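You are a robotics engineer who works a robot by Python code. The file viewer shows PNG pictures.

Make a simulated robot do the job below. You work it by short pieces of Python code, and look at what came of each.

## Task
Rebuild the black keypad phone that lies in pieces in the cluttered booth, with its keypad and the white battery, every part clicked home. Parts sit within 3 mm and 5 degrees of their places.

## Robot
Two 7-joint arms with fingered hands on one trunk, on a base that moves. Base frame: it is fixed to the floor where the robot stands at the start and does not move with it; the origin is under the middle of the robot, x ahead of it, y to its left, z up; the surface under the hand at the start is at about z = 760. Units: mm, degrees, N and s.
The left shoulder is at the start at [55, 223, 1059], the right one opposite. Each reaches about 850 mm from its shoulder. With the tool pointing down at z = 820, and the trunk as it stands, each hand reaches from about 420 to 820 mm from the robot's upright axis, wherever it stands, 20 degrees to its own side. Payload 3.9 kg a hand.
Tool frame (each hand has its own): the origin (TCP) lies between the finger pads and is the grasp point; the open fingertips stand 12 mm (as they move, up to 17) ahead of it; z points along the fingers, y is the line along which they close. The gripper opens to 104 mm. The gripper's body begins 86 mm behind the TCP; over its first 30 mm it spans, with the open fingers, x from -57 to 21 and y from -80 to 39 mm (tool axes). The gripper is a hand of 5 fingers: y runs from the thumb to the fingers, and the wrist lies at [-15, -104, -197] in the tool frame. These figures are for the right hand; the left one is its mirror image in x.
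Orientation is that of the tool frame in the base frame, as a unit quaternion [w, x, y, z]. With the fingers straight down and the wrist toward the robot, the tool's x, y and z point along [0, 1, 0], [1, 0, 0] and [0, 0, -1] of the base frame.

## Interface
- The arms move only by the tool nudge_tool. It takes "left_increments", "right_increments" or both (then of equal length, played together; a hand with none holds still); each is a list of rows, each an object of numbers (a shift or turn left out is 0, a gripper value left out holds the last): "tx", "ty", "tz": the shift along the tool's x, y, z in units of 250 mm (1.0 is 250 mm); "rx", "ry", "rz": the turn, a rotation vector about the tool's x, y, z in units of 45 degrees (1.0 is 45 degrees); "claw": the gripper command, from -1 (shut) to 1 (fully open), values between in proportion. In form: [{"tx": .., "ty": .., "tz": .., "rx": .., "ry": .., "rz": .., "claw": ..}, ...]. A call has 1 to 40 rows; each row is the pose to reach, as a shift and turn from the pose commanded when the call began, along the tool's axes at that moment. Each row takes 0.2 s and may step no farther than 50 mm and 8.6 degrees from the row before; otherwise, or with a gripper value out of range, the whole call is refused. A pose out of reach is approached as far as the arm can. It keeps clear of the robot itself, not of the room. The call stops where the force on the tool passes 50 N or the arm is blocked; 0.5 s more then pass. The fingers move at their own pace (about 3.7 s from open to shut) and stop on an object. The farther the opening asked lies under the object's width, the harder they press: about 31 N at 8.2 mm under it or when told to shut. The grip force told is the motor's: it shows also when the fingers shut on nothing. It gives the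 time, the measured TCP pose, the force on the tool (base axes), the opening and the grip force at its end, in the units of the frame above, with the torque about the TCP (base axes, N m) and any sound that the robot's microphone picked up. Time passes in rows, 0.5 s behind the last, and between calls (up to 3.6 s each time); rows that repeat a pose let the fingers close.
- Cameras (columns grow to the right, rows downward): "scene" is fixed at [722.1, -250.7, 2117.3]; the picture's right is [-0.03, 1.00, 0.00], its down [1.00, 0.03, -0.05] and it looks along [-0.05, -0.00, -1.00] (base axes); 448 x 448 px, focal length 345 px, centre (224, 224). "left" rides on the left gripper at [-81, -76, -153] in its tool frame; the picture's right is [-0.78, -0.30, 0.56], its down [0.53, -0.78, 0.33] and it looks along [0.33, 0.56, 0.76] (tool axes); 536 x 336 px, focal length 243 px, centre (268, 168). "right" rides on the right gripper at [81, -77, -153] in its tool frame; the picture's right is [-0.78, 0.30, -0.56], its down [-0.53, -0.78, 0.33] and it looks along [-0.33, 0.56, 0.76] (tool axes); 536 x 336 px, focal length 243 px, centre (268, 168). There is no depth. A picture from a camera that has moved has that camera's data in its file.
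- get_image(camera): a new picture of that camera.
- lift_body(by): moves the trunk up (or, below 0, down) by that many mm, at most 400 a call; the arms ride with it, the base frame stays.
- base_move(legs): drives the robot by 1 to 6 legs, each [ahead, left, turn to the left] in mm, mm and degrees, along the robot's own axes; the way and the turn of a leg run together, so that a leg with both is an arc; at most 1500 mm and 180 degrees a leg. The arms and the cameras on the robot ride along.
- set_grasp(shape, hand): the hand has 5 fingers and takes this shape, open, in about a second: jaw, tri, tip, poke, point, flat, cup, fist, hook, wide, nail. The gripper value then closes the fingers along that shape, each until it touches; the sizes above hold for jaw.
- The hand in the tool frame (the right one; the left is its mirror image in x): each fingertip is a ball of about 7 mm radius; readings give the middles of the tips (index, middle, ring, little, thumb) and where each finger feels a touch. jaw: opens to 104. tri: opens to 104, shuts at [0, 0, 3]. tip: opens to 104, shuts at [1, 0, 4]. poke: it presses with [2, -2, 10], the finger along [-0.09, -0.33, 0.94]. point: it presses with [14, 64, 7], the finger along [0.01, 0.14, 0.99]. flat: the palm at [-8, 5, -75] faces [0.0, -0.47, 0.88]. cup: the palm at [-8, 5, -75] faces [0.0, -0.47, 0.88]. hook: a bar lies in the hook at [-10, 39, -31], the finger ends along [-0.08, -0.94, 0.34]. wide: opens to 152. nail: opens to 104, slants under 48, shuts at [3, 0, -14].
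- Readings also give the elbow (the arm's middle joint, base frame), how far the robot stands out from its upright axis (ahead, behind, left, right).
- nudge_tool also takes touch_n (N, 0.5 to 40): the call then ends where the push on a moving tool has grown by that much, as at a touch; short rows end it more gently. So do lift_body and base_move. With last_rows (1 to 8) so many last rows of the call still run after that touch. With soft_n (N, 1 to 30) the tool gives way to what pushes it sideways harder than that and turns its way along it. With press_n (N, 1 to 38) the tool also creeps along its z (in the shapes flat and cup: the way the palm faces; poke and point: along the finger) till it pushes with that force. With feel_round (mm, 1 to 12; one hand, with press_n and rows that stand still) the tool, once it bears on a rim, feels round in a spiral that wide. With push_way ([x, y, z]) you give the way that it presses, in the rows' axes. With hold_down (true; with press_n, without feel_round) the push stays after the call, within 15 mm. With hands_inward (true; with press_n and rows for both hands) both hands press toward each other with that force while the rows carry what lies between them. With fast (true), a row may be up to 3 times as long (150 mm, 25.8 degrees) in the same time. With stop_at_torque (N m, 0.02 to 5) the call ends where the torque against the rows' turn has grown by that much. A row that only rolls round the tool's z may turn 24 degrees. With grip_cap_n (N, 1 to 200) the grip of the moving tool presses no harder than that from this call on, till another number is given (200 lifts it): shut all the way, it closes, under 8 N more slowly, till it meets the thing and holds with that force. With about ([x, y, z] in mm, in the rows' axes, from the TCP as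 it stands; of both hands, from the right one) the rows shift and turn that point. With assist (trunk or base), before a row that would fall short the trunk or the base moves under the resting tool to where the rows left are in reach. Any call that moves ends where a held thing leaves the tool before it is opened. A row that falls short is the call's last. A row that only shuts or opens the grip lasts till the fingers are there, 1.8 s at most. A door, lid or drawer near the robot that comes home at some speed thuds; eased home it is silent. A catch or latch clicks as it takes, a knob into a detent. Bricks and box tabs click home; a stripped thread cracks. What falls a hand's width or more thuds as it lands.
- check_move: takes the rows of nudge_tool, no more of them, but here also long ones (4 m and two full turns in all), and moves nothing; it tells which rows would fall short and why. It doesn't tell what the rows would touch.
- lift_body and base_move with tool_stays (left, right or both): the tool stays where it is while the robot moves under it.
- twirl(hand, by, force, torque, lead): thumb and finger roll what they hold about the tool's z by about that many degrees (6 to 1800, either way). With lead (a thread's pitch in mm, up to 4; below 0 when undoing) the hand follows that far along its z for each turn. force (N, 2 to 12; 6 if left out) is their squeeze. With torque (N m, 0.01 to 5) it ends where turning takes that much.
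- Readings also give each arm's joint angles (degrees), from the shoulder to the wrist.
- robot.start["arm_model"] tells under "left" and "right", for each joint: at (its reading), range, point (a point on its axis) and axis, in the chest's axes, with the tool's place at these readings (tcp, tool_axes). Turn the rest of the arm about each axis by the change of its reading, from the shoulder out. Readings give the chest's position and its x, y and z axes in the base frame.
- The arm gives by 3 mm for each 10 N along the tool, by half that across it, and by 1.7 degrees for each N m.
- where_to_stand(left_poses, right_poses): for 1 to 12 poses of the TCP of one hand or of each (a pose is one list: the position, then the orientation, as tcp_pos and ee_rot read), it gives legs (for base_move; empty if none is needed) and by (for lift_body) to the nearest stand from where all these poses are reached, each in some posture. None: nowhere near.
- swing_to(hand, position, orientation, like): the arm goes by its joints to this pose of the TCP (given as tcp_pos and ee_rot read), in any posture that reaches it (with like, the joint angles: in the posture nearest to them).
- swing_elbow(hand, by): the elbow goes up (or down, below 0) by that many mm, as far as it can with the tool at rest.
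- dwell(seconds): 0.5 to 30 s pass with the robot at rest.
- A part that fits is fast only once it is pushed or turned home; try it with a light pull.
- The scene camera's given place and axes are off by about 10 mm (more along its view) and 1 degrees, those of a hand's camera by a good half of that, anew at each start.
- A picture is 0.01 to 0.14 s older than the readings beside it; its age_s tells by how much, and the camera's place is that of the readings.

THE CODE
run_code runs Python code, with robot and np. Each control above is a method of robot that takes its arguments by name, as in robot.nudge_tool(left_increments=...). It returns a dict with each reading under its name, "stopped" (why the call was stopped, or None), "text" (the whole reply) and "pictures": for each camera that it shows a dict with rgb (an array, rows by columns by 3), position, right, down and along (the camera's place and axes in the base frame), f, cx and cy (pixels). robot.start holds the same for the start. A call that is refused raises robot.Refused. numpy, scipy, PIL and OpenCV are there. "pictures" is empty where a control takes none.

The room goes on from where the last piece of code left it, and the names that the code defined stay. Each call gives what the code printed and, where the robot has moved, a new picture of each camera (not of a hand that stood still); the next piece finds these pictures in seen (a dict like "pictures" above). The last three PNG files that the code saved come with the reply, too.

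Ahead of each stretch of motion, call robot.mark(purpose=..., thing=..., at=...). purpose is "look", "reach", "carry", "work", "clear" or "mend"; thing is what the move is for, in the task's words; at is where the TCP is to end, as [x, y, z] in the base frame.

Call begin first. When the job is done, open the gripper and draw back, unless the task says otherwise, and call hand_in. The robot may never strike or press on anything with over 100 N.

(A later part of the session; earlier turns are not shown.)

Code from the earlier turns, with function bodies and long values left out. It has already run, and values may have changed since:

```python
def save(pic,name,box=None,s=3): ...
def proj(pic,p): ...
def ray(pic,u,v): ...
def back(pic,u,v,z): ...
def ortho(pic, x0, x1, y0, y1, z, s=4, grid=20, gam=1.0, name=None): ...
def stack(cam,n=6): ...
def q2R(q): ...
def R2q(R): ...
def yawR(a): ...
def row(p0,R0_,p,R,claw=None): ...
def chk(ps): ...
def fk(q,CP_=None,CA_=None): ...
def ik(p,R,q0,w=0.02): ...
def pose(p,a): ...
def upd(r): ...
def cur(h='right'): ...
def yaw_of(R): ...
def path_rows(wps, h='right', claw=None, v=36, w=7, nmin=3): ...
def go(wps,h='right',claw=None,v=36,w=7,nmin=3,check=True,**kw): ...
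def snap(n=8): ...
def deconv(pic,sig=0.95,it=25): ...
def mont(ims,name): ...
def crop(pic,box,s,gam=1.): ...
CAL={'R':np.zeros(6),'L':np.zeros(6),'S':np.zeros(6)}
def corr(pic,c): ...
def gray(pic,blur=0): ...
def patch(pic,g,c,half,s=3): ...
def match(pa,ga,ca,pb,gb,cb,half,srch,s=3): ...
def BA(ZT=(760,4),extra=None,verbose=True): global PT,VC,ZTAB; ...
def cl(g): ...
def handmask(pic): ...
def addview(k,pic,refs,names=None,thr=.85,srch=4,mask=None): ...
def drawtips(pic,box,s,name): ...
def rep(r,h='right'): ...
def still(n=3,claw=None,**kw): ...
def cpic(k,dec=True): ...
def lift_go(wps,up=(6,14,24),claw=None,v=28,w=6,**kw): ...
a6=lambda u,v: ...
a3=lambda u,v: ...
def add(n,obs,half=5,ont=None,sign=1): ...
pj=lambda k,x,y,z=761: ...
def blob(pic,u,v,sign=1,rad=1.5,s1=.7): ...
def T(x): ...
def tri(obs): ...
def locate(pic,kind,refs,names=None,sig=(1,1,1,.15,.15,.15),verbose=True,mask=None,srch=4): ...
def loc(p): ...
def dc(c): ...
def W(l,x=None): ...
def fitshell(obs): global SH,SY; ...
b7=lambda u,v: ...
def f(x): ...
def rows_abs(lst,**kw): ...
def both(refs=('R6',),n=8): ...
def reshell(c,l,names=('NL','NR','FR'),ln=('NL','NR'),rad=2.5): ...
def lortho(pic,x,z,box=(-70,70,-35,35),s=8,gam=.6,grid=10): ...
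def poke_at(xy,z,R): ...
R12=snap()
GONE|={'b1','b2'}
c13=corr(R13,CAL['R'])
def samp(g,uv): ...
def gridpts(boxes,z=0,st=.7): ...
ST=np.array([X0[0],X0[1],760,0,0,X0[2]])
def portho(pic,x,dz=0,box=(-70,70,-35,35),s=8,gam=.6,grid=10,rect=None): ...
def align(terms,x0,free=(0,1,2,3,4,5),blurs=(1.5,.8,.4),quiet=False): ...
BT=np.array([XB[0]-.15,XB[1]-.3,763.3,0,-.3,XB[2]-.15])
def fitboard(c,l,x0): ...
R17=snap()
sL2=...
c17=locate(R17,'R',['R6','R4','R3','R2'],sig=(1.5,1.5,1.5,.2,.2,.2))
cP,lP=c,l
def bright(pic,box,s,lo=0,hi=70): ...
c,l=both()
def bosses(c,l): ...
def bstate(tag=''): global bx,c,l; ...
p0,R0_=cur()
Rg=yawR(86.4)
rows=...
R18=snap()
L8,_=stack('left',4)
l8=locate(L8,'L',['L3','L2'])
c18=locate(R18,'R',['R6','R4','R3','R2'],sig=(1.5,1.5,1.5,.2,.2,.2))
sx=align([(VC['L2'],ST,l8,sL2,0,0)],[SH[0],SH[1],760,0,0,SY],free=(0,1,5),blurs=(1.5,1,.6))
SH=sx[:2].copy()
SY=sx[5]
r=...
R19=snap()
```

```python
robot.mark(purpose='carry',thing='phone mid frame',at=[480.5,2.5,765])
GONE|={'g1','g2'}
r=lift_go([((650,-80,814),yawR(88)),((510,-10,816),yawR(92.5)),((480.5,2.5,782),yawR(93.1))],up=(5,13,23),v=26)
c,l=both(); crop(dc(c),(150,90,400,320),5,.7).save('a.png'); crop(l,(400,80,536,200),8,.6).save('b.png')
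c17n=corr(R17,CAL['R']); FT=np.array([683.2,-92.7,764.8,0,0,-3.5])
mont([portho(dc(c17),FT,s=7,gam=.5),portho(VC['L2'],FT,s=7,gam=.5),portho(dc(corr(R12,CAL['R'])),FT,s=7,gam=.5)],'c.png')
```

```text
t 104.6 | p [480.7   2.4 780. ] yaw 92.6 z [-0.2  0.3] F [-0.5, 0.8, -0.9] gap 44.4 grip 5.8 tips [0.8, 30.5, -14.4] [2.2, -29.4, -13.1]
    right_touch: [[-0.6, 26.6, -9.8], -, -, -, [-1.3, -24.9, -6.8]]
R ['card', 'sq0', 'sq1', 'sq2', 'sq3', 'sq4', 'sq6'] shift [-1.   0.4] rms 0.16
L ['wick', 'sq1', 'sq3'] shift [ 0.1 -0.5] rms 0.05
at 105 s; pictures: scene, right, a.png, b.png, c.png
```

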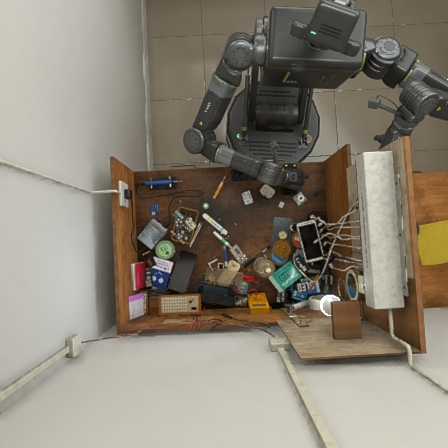

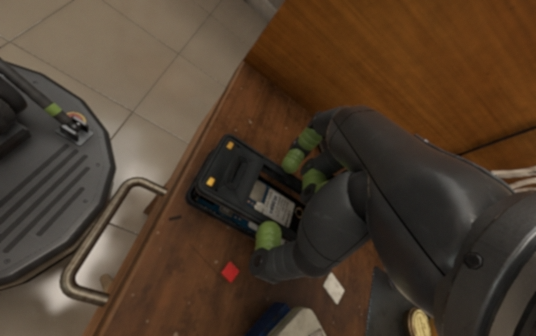

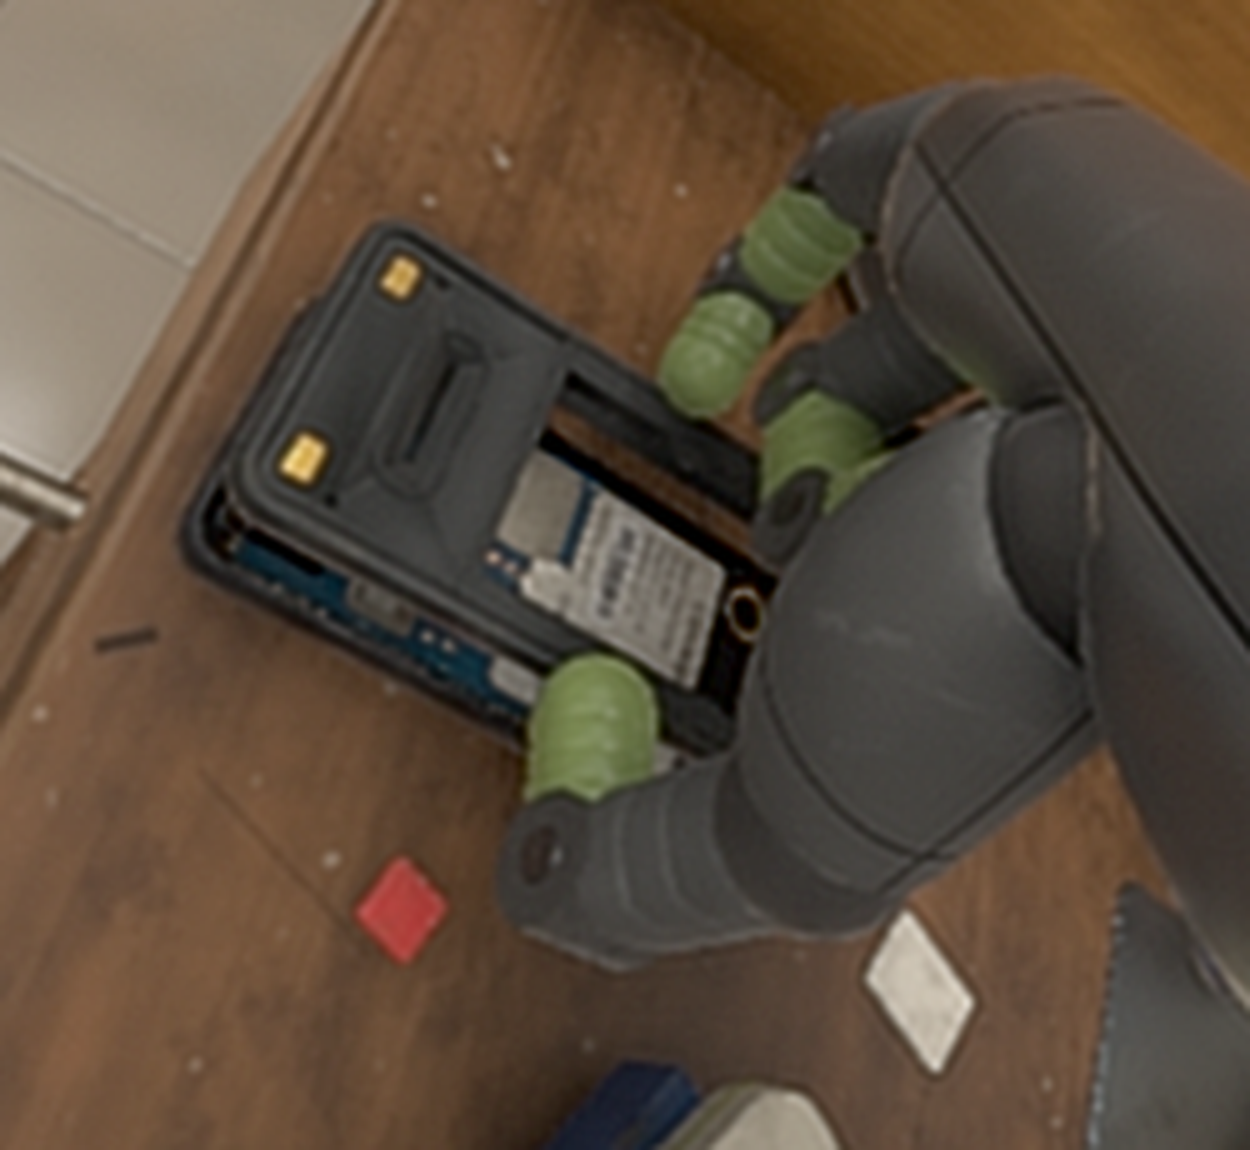

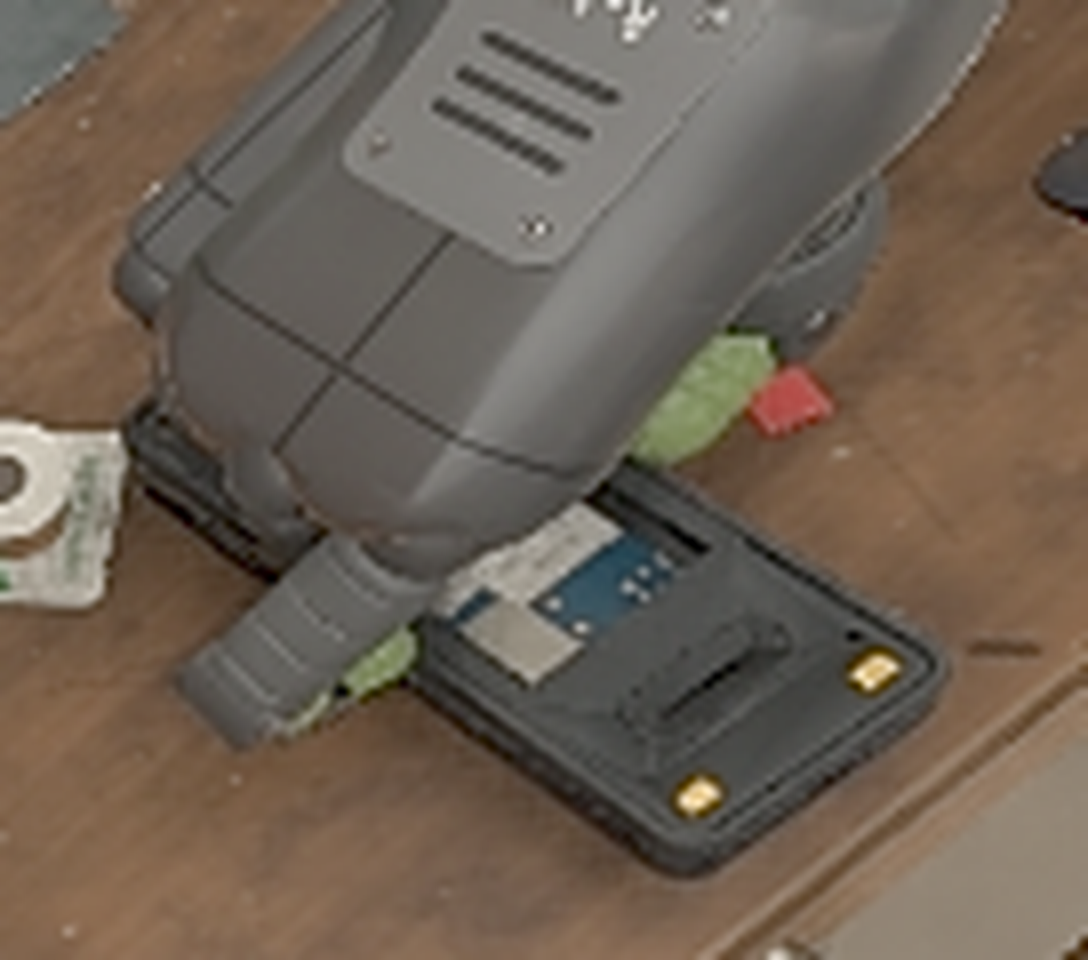

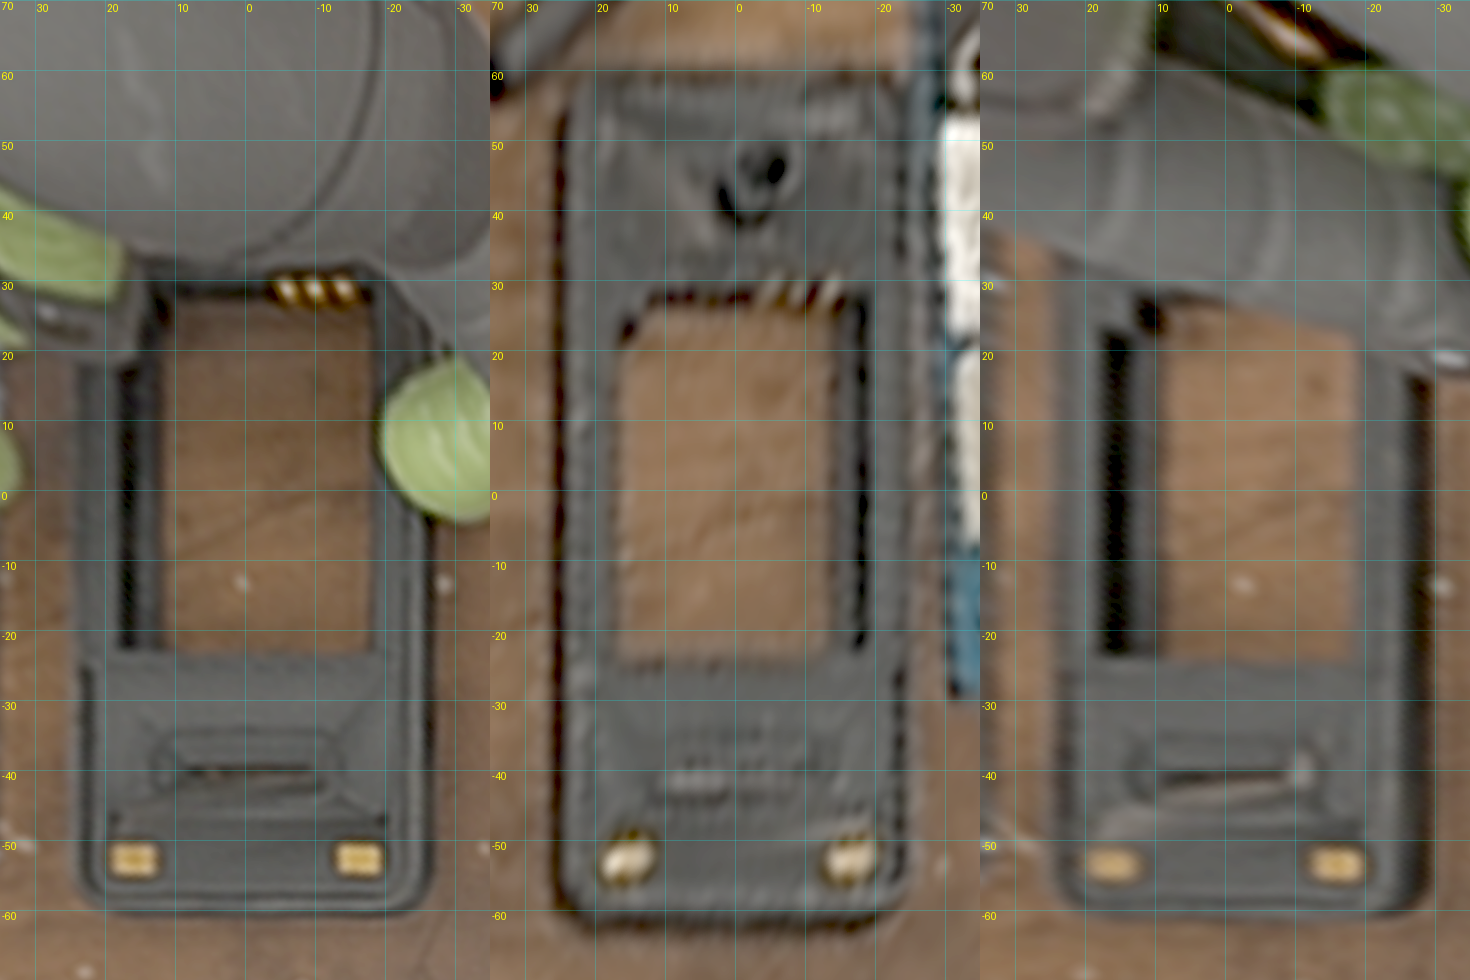

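```python
fR=gridpts([(-57.5,-45,9,22),(-57.5,-45,-22,-9),(-45,-33,-15,15),(-45,-25,-24,-19),(-45,-25,19,23.5),(-59.5,-55,-15,15)],st=.6)
fL=gridpts([(-57.5,-45,9,21),(-57.5,-45,-21,-9),(-45,-33,-15,15)],st=.6)
def fitframe(c,l,x0,free=(0,1,2,3,4,5)):
    x=align([(c17,FT,c,fR,0,.2),(c17,FT,l,fL,.9,0)],x0,blurs=(1.3,.5),free=free); R,t=T(x)
    print('centre',loc(t),'near',loc(t+R@[-60,0,0]),'far',loc(t+R@[60,0,0]),'z near/far',(t+R@[-60,0,0])[2].round(1),(t+R@[60,0,0])[2].round(1)); return x
a5=lambda u,v:(150+u/5,90+v/5)
g1=tri([(c,a5(401,277)),(l,a3(698,797))]); g2=tri([(c,a5(304,458)),(l,a3(874,671))]); print(g1,g2,loc(g1),loc(g2))
sl=tri([(c,a5(430,412)),(l,a3(712,683))]); print('slot',sl,loc(sl))
k1=tri([(c,a5(571,369)),(l,a3(528,688))]); k2=tri([(c,a5(483,568)),(l,a3(713,547))]); print('bay',k1,k2,loc(k1),loc(k2))
m=(g1+g2)/2
fx=fitframe(c,l,[m[0]+52.6,m[1]+2.5,m[2],0,0,2.8])
mont([portho(dc(c17),FT,s=7,gam=.5),portho(dc(c),fx,s=7,gam=.5),portho(l,fx,s=7,gam=.5)],'c.png')
```

```text
[428.1  17.7 789.2] [429.5 -14.3 787.2] [-53.5  18.7] [-53.7 -13.3]
slot [441.5   1.9 788.5] [-41.    2.3]
bay [457.1  20.8 791.3] [458.2 -15.1 790.2] [-24.5  20.5] [-25.1 -15.5]
pose [481.52   3.56 791.74   2.54  -3.77   1.79] ncc [0.99 0.98 0.92 0.82 0.94 0.87 0.91 0.93 0.85]
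centre [-0.9  2. ] near [-60.7   3. ] far [59.  1.] z near/far 787.8 795.7
at 105 s; pictures: c.png
```

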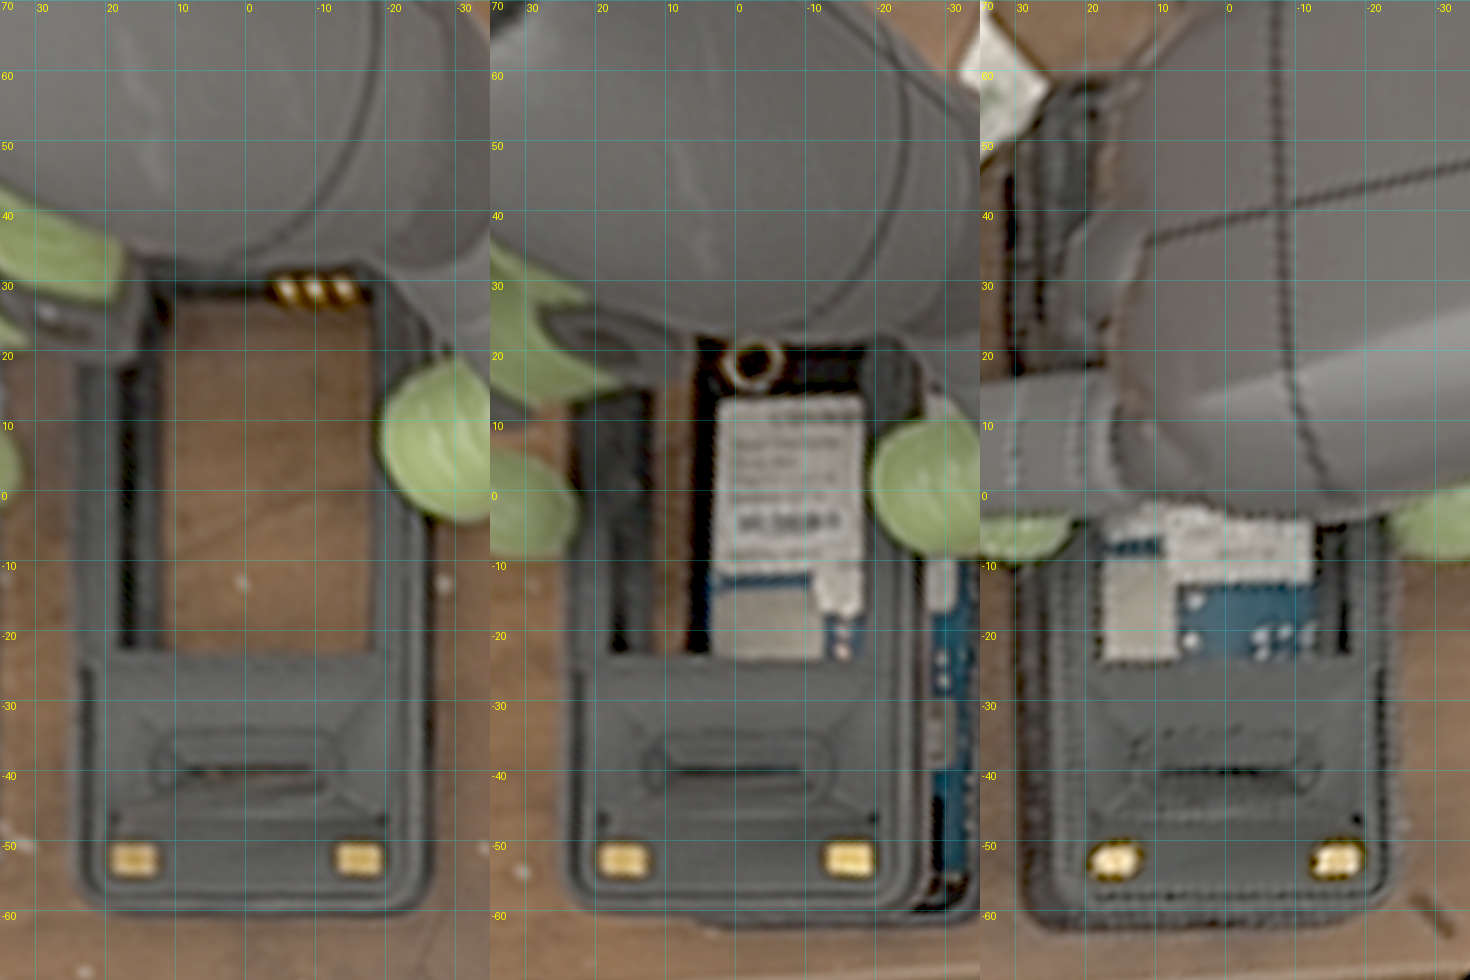

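```python
def tool_for(xnow,xgoal):
    Ra,ta=T(xnow); Rb,tb=T(xgoal); p,R=cur(); D=Rb@Ra.T
    return tb+D@(p-ta), D@R
goal=np.array([SH[0],SH[1],779.5,0,0,SY])
r=go([tool_for(fx,goal)],v=4,w=1.5)
c,l=both(); fx=fitframe(c,l,goal)
mont([portho(dc(c),fx,s=7,gam=.5),portho(l,fx,s=7,gam=.5)],'c.png')
```

```text
t 106.1 | p [481.7   0.6 767.9] yaw 94.1 z [-3.6 -2.6] F [-0.4, 0.2, 0.2] gap 44.4 grip 5.9 tips [0.8, 30.5, -14.4] [2.2, -29.4, -13.1]
    right_touch: [[-0.5, 25.3, -9.9], -, -, -, [-1.1, -25.3, -7.2]]
R ['card', 'sq0', 'sq1', 'sq2', 'sq6'] shift [-1.4  0.7] rms 0.11
L ['wick', 'sq1', 'sq3'] shift [ 0.1 -0.5] rms 0.07
pose [482.89   2.11 778.58   0.14  -0.03   3.56] ncc [1.   0.99 0.95 0.81 0.94 0.88 0.92 0.94 0.81]
centre [0.4 0.5] near [-59.6  -0.3] far [60.4  1.4] z near/far 778.5 778.6
at 106 s; pictures: scene, right, c.png
```

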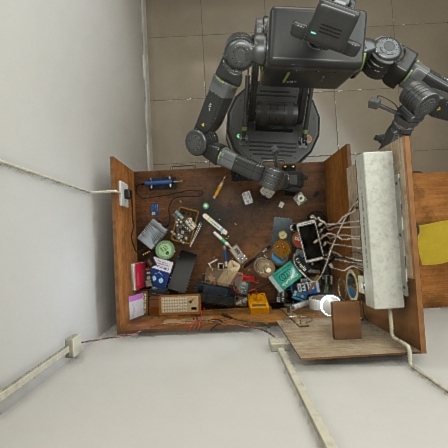

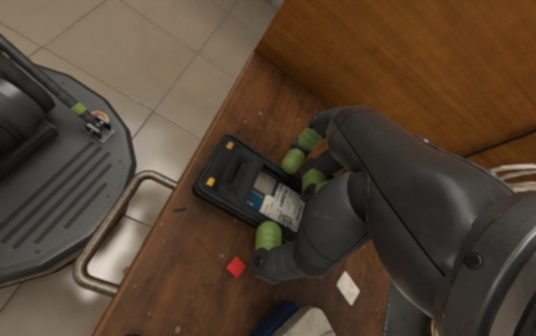

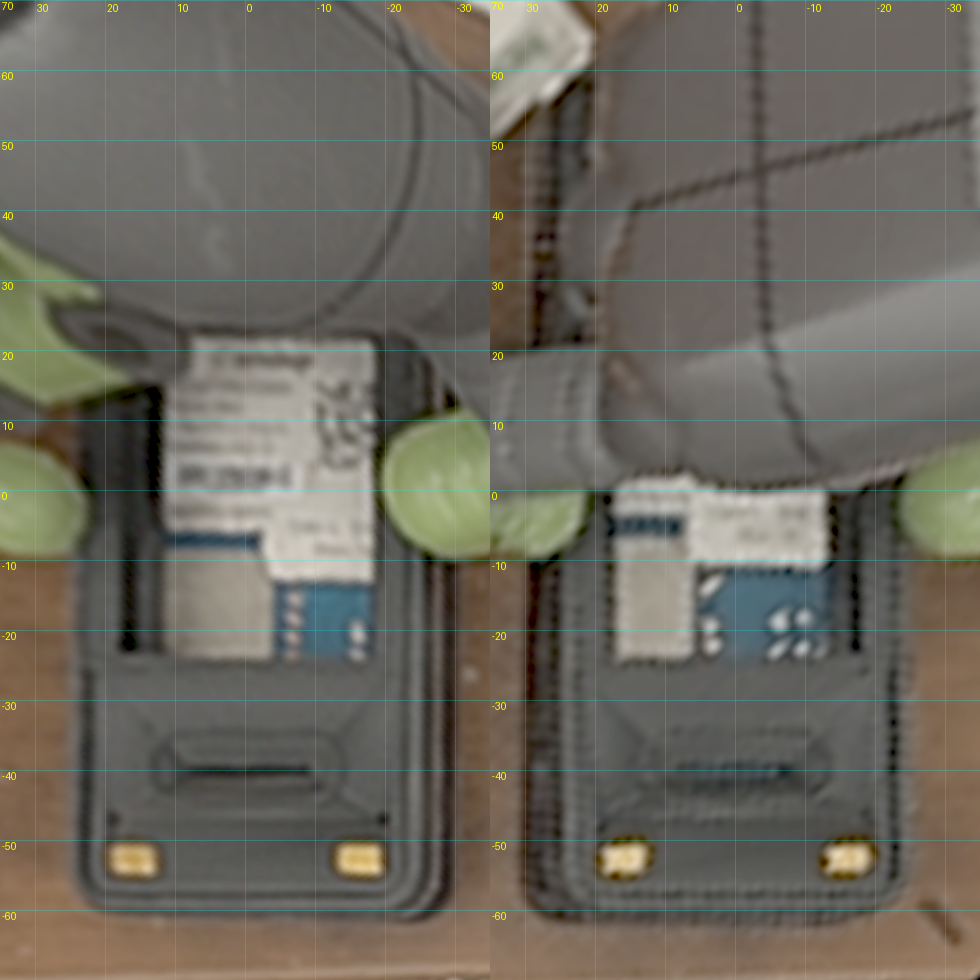

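```python
g1=np.array([SH[0],SH[1],775.5,0,0,SY+.1]); g2=g1.copy(); g2[2]=768
p=cur()[0]
r=go([tool_for(fx,g1),tool_for(fx,g2)],v=2,w=1,touch_n=1.5)
g1[2]=fx[2]+cur()[0][2]-p[2]
c,l=both(); fx=fitframe(c,l,g1)
mont([portho(dc(c),fx,s=7,gam=.5),portho(l,fx,s=7,gam=.5)],'c.png')
```

```text
t 107.6 | p [479.4   1.1 766.6] yaw 93.2 z [-3.6 -2.6] F [-0.9, 0.5, -0.3] gap 44.6 grip 6.3 tips [0.8, 30.5, -14.4] [0.1, -30.2, -14.4]
    right_touch: [[-0.1, 26.4, -10.1], -, -, -, [-1.7, -25.7, -6.3]]
    heard: snap
    stopped in row 5 (right hand): the force on the tool changed by as much as was asked; the commanded pose now lies on the row's line, as far along as the tool got
R ['card', 'sq0', 'sq1', 'sq2', 'sq3', 'sq6'] shift [0.5 1. ] rms 0.12
L ['wick', 'sq1', 'sq3'] shift [ 0.2 -0.3] rms 0.06
pose [482.08   1.54 776.2   -0.34  -1.39   2.45] ncc [0.99 0.99 0.92 0.74 0.95 0.86 0.91 0.93 0.71]
centre [-0.4 -0. ] near [-60.4   0.3] far [59.6 -0.3] z near/far 774.7 777.7
at 108 s; pictures: scene, c.png
```

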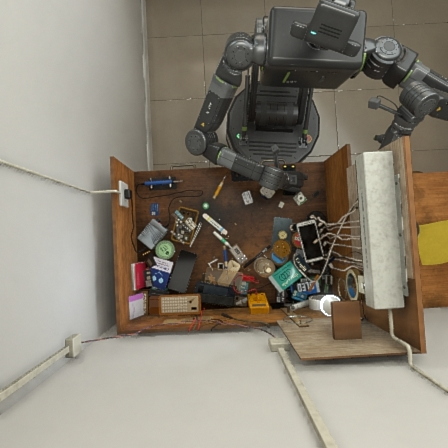

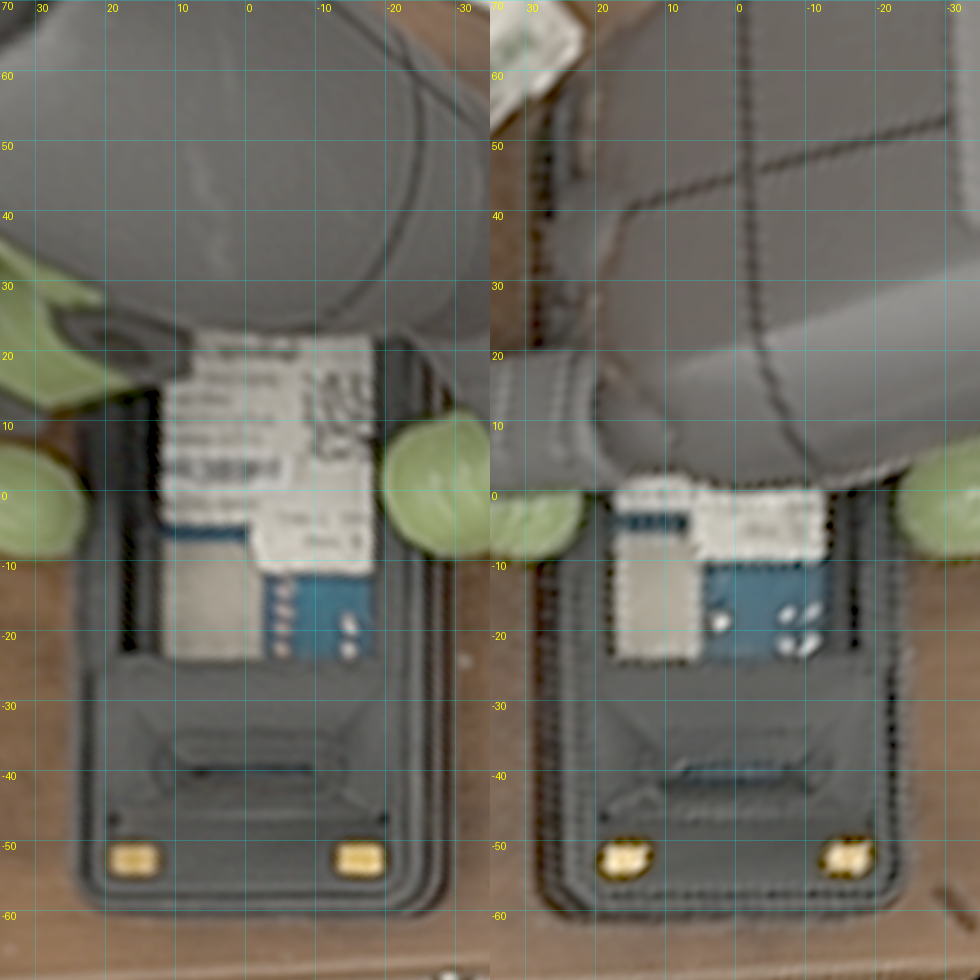

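```python
wR=gridpts([(-17,-6,-11,14),(-6,12,-10,15),(9,24,-11,-1)],st=.6); wL=gridpts([(-20,-1,-14,13)],st=.6)
def boardwin(c,l,x0):
    x=align([(c13,BT,c,wR,0,.4),(c13,BT,l,wL,.9,0)],x0,blurs=(1.2,.5)); print('board',loc(x),round(x[2],2)); return x
bw=boardwin(c,l,[SH[0]+.4,SH[1]-.3,766.5,0,0,SY])
mont([bright(c,(185,125,310,250),7,0,80),bright(l,(410,120,530,200),7,0,90)],'a.png')
mont([lortho(l8,None,761,s=7,gam=.5),lortho(l,None,761,s=7,gam=.5),lortho(dc(c),None,761,s=7,gam=.5)],'b.png')
```

```text
pose [482.49   0.59 767.16  -3.38  -0.55   0.41] ncc [0.95 0.95 0.93 0.92]
board [-0.1 -1. ] 767.16
at 108 s; pictures: a.png, b.png
```

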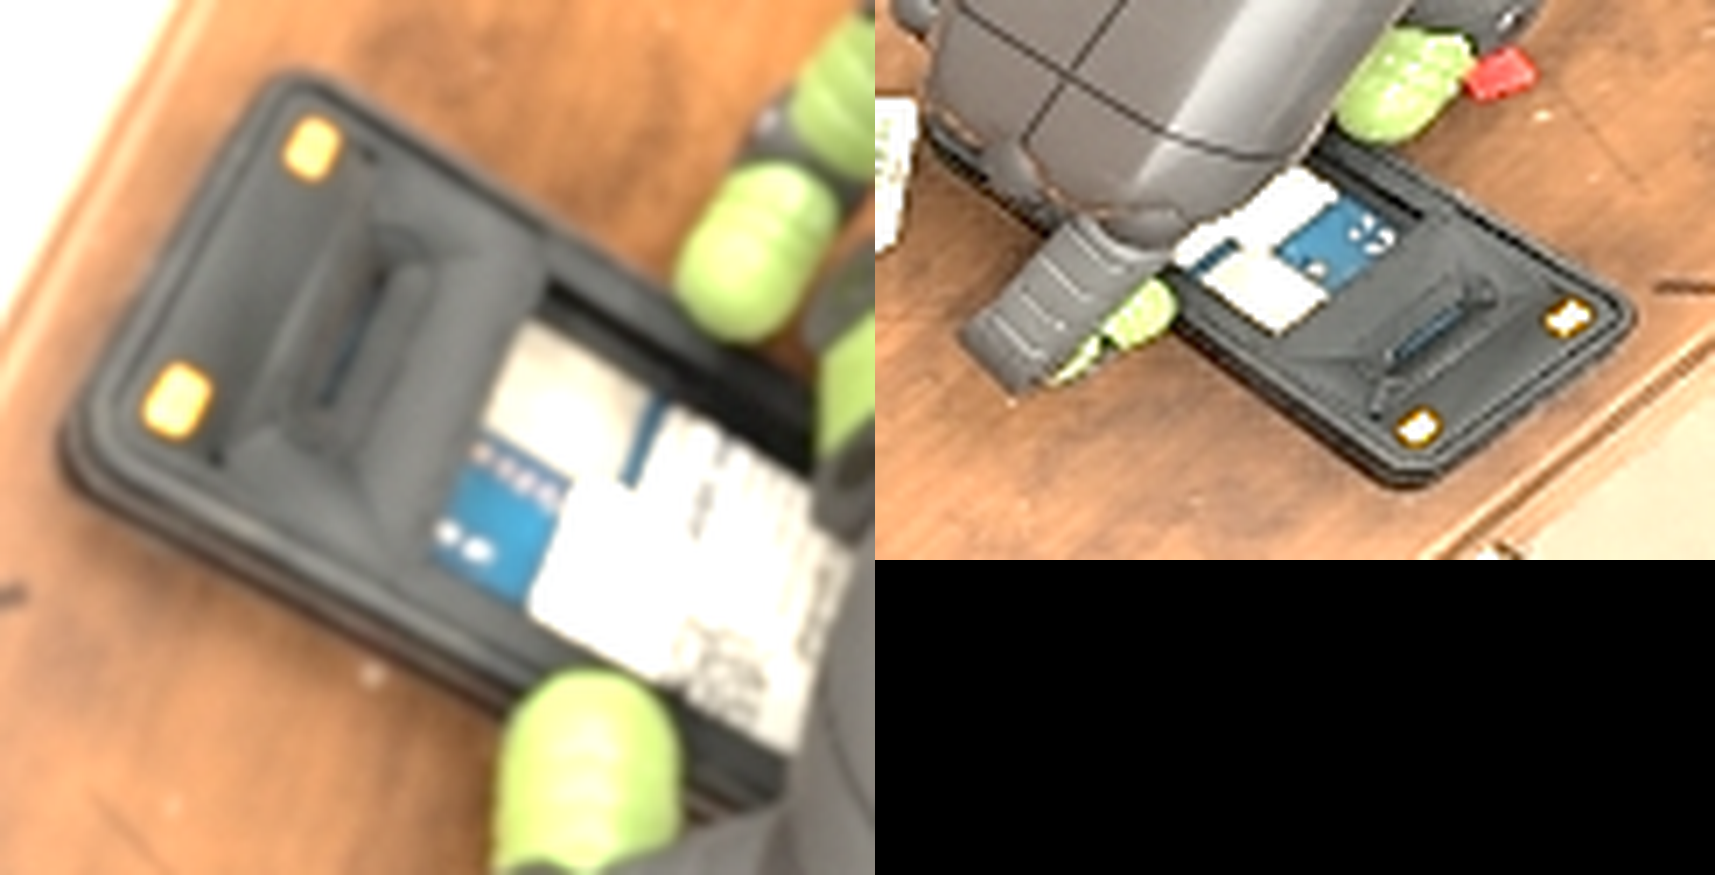

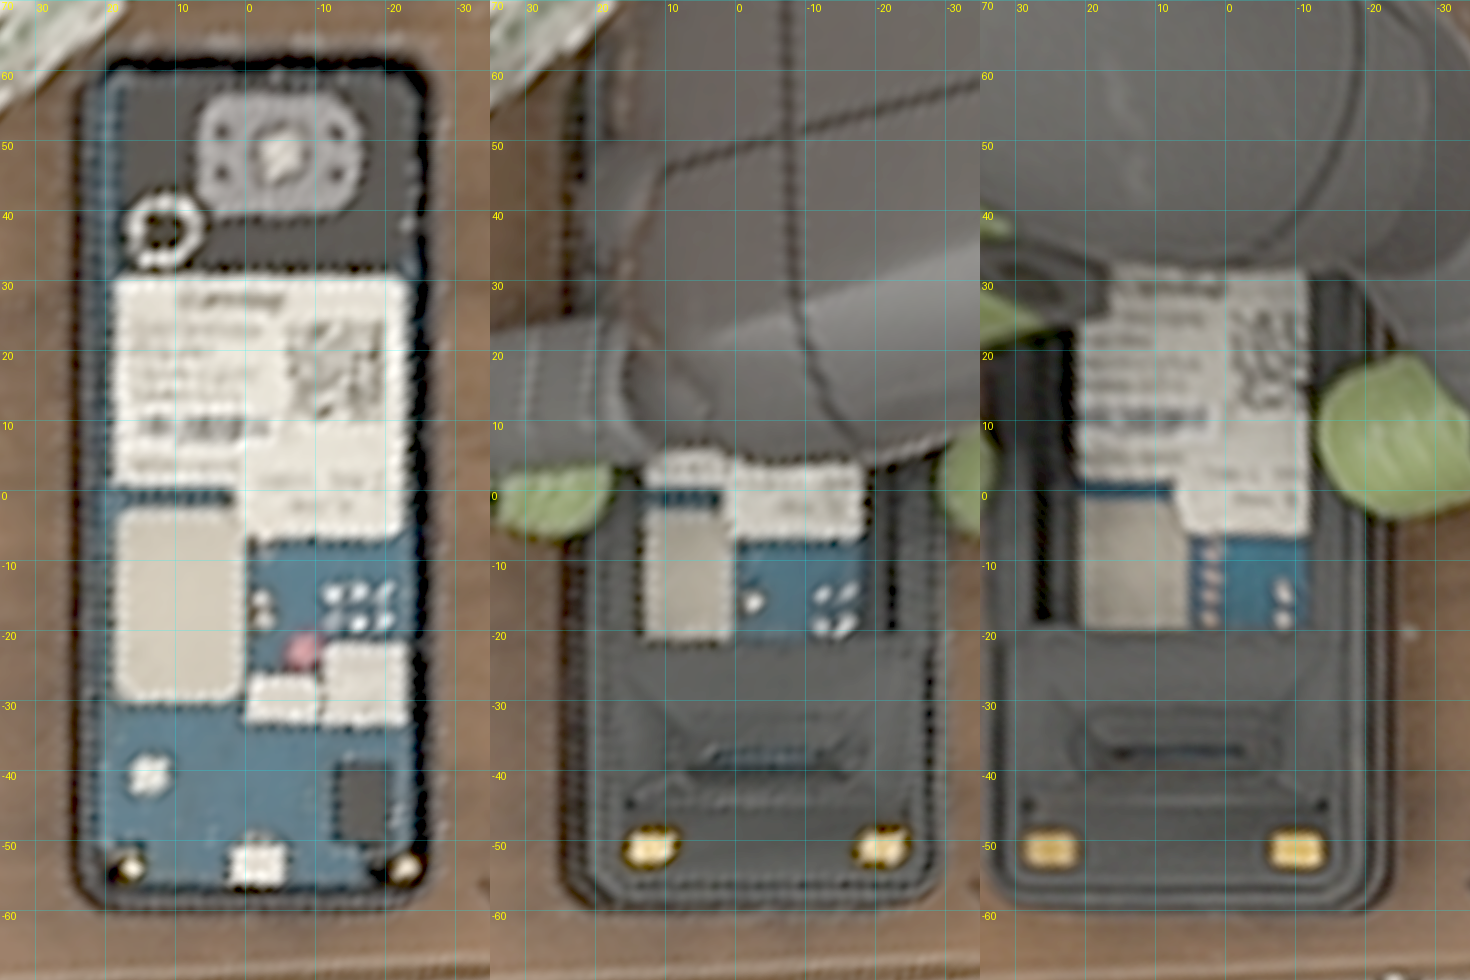

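```python
robot.mark(purpose='work',thing='phone mid frame',at=[480,1,763])
def down(): return [float(a) for a in cur()[1].T@[0,0,-1]]
r=still(6,press_n=5,push_way=down())
c,l=both(); fx=fitframe(c,l,fx*[1,1,0,0,0,1]+[0,0,773.5,0,0,0])
mont([portho(dc(c),fx,s=7,gam=.5),portho(l,fx,s=7,gam=.5)],'c.png')
mont([bright(c,(185,125,310,250),7,0,80),bright(l,(410,120,530,200),7,0,90)],'a.png')
```

```text
t 109.0 | p [481.2  -0.4 765.2] yaw 93.2 z [-3.6 -2.6] F [0.2, 0.0, 4.6] gap 44.5 grip 6.5 tips [1.2, 31.0, -14.9] [0.5, -29.3, -15.2]
    left_mean force: [0.0, -0.17, 0.08]
    right_mean force: [-0.43, -0.61, 3.92]
    right_touch: [[-0.5, 27.7, -9.7], -, -, -, [-1.8, -24.0, -7.1]]
R ['card', 'sq0', 'sq1', 'sq2', 'sq3', 'sq6'] shift [0.8 0.7] rms 0.08
L ['wick', 'sq1', 'sq3'] shift [ 0.1 -0.5] rms 0.05
pose [482.47   2.03 775.52  -1.13  -0.93   2.43] ncc [0.99 0.98 0.91 0.81 0.94 0.86 0.92 0.94 0.76]
centre [-0.   0.5] near [-60.    0.8] far [60.   0.1] z near/far 774.5 776.5
at 109 s; pictures: scene, c.png, a.png
```

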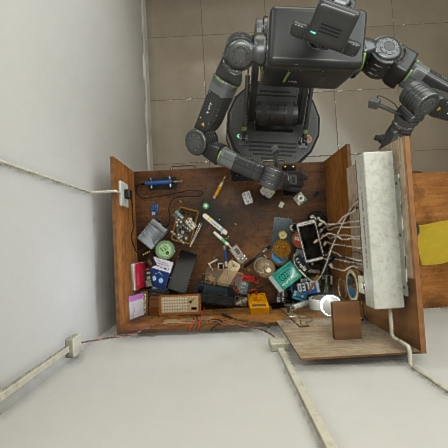

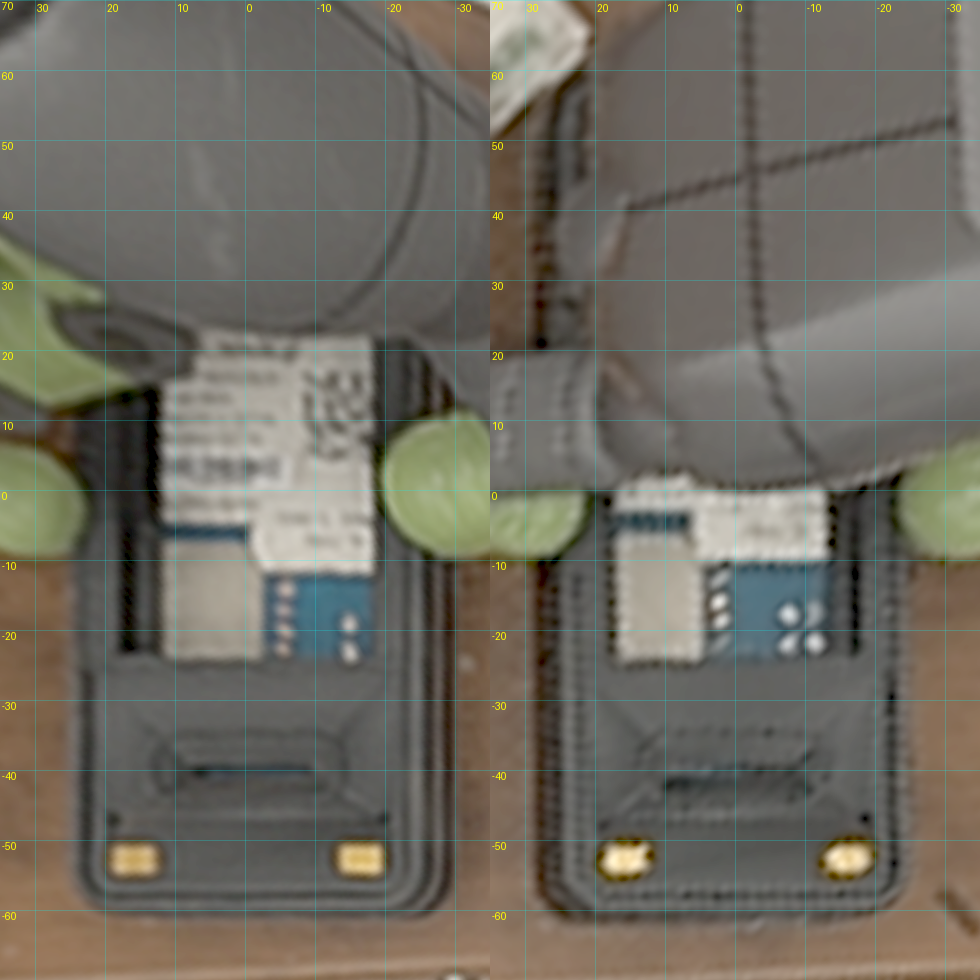

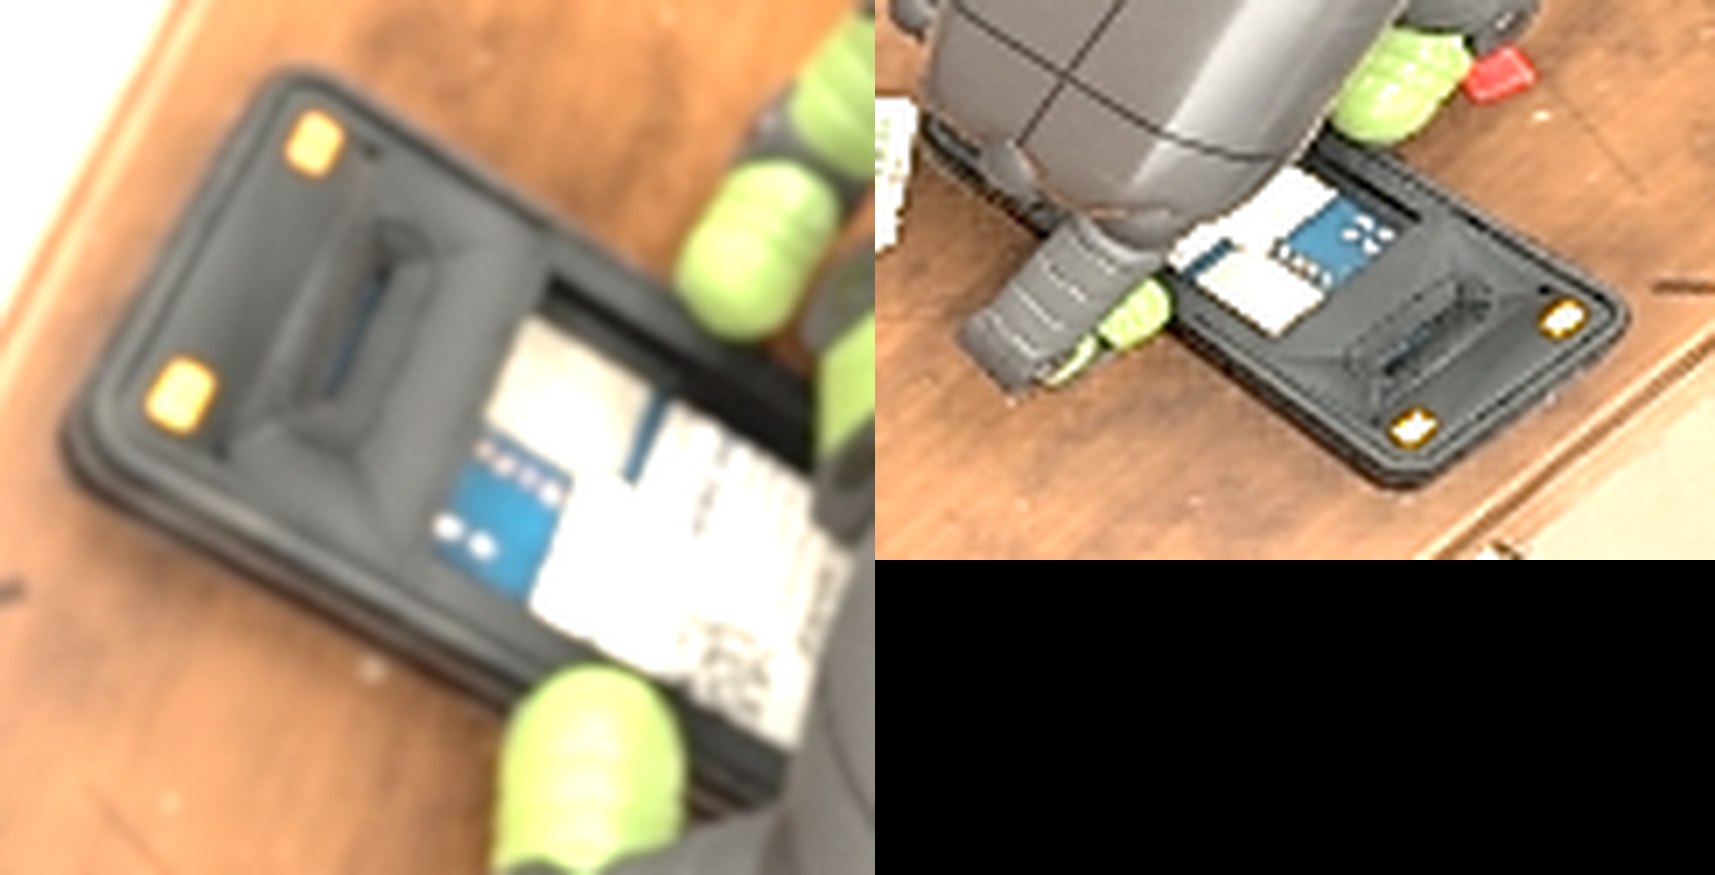

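```python
cF,lF=c,l
p,R=cur()
r=rows_abs([(p+[0,0,z],None,None) for z in(1,2.5,4,5.5,7)])
c,l=both(); fx2=fitframe(c,l,fx+[0,0,4,0,0,0]); bw2=boardwin(c,l,bw+[0,0,2,0,0,0])
mont([bright(cF,(185,125,310,250),6,0,80),bright(c,(185,125,310,250),6,0,80)],'a.png')
```

```text
t 110.4 | p [480.   -0.3 769.7] yaw 93.1 z [-3.6 -2.6] F [-0.3, -0.7, -0.6] gap 44.4 grip 6.0 tips [0.6, 29.4, -13.9] [1.6, -30.2, -13.9]
    right_touch: [[0.2, 25.9, -9.9], -, -, -, [-2.5, -24.4, -6.4]]
R ['card', 'sq0', 'sq1', 'sq2', 'sq6'] shift [-1.2  0. ] rms 0.09
L ['wick', 'sq1', 'sq3'] shift [ 0.1 -0.3] rms 0.07
pose [482.24   2.12 780.07  -0.52  -0.43   2.52] ncc [0.99 0.99 0.93 0.82 0.96 0.85 0.92 0.93 0.74]
centre [-0.2  0.6] near [-60.2   0.8] far [59.8  0.3] z near/far 779.6 780.5
pose [482.51   0.85 771.65  -4.61  -1.04  -0.39] ncc [0.95 0.94 0.92 0.92]
board [-0.  -0.7] 771.65
at 110 s; pictures: scene, right, a.png
```

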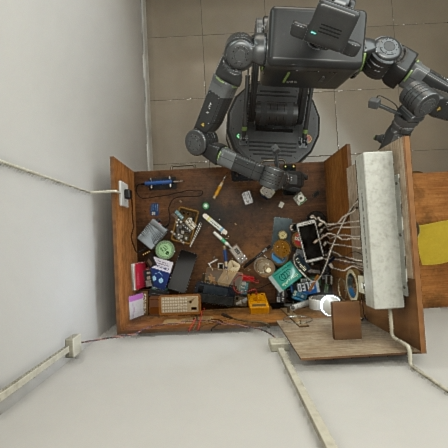

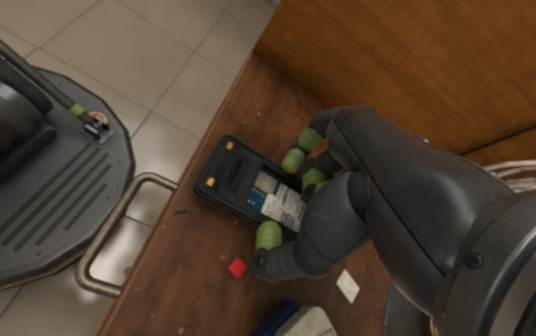

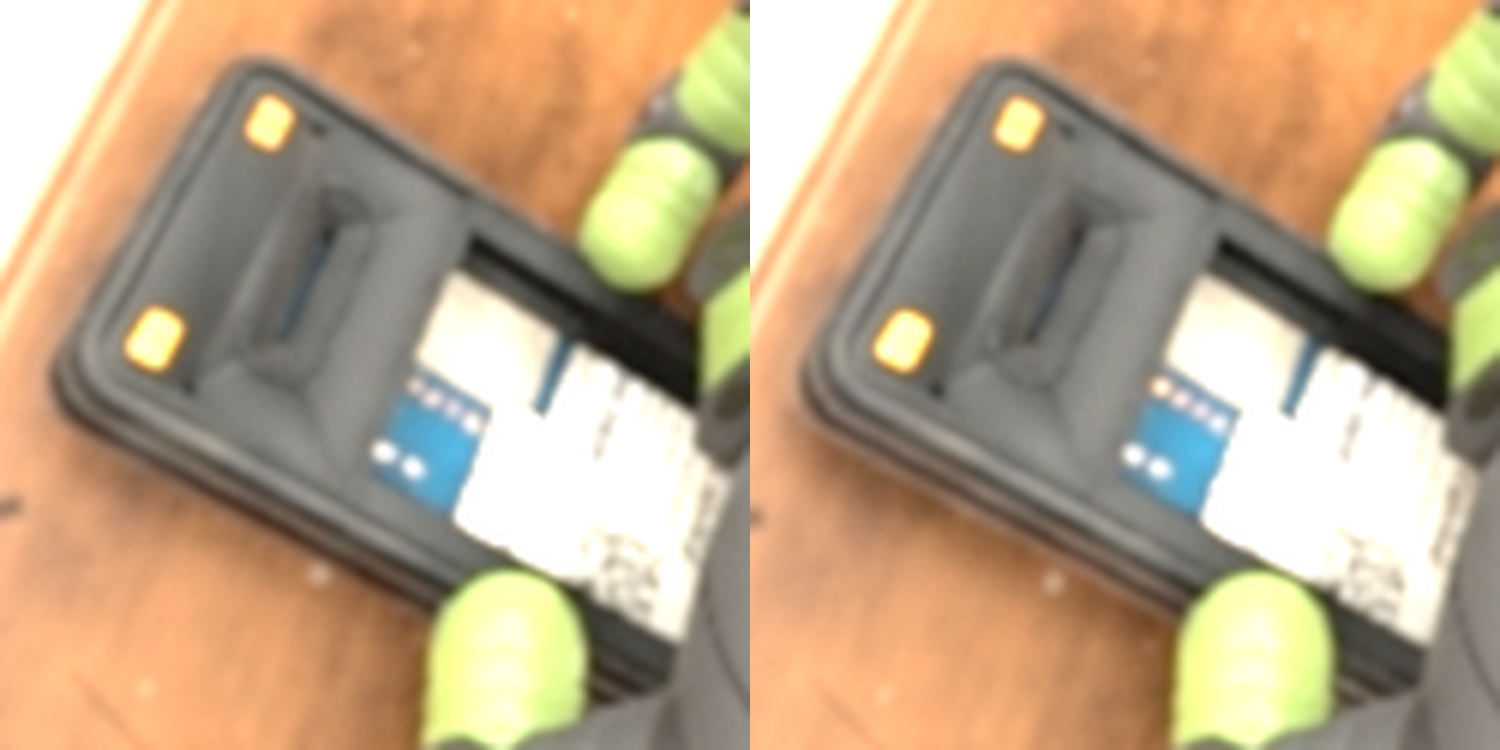

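```python
p,R=cur()
r=go([(p+[0,0,-8],R)],v=2.5,touch_n=2,grip_cap_n=12)
r=still(7,press_n=12,push_way=down())
c,l=both(); fx=fitframe(c,l,fx); bw=boardwin(c,l,bw)
mont([bright(cF,(185,125,310,250),6,0,80),bright(c,(185,125,310,250),6,0,80)],'a.png')
```

```text
t 111.9 | p [480.7  -0.9 765.1] yaw 93.1 z [-3.6 -2.5] F [-0.1, 0.8, -0.3] gap 45.9 grip 12.4 tips [0.7, 30.4, -13.7] [2.0, -29.1, -13.8]
    right_touch: [[-0.9, 27.3, -9.0], -, -, -, [-2.2, -23.8, -6.5]]
    stopped in row 5 (right hand): the force on the tool changed by as much as was asked; the commanded pose now lies on the row's line, as far along as the tool got
t 113.6 | p [480.7  -1.1 764.2] yaw 93.0 z [-3.4 -2.3] F [0.1, -2.1, 12.2] gap 45.8 grip 12.0 tips [0.6, 31.7, -13.6] [1.8, -29.0, -14.6]
    left_mean force: [0.07, -0.07, -0.23]
    right_mean force: [-0.35, -1.81, 10.38]
    right_touch: [[-2.5, 27.1, -8.7], -, -, -, [-1.8, -23.7, -6.8]]
R ['card', 'sq0', 'sq1', 'sq2', 'sq3', 'sq6'] shift [-0.2  0.9] rms 0.06
L ['wick', 'sq1', 'sq3'] shift [-0.2 -0.5] rms 0.05
pose [482.33   2.72 775.16  -1.29  -0.62   1.83] ncc [0.99 0.98 0.9  0.85 0.95 0.83 0.92 0.93 0.7 ]
centre [-0.1  1.1] near [-60.1   2.1] far [59.9  0.2] z near/far 774.5 775.8
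pose [482.66   1.33 767.04  -4.44  -1.01  -0.61] ncc [0.95 0.95 0.92 0.92]
board [ 0.1 -0.3] 767.04
at 114 s; pictures: scene, right, a.png
```

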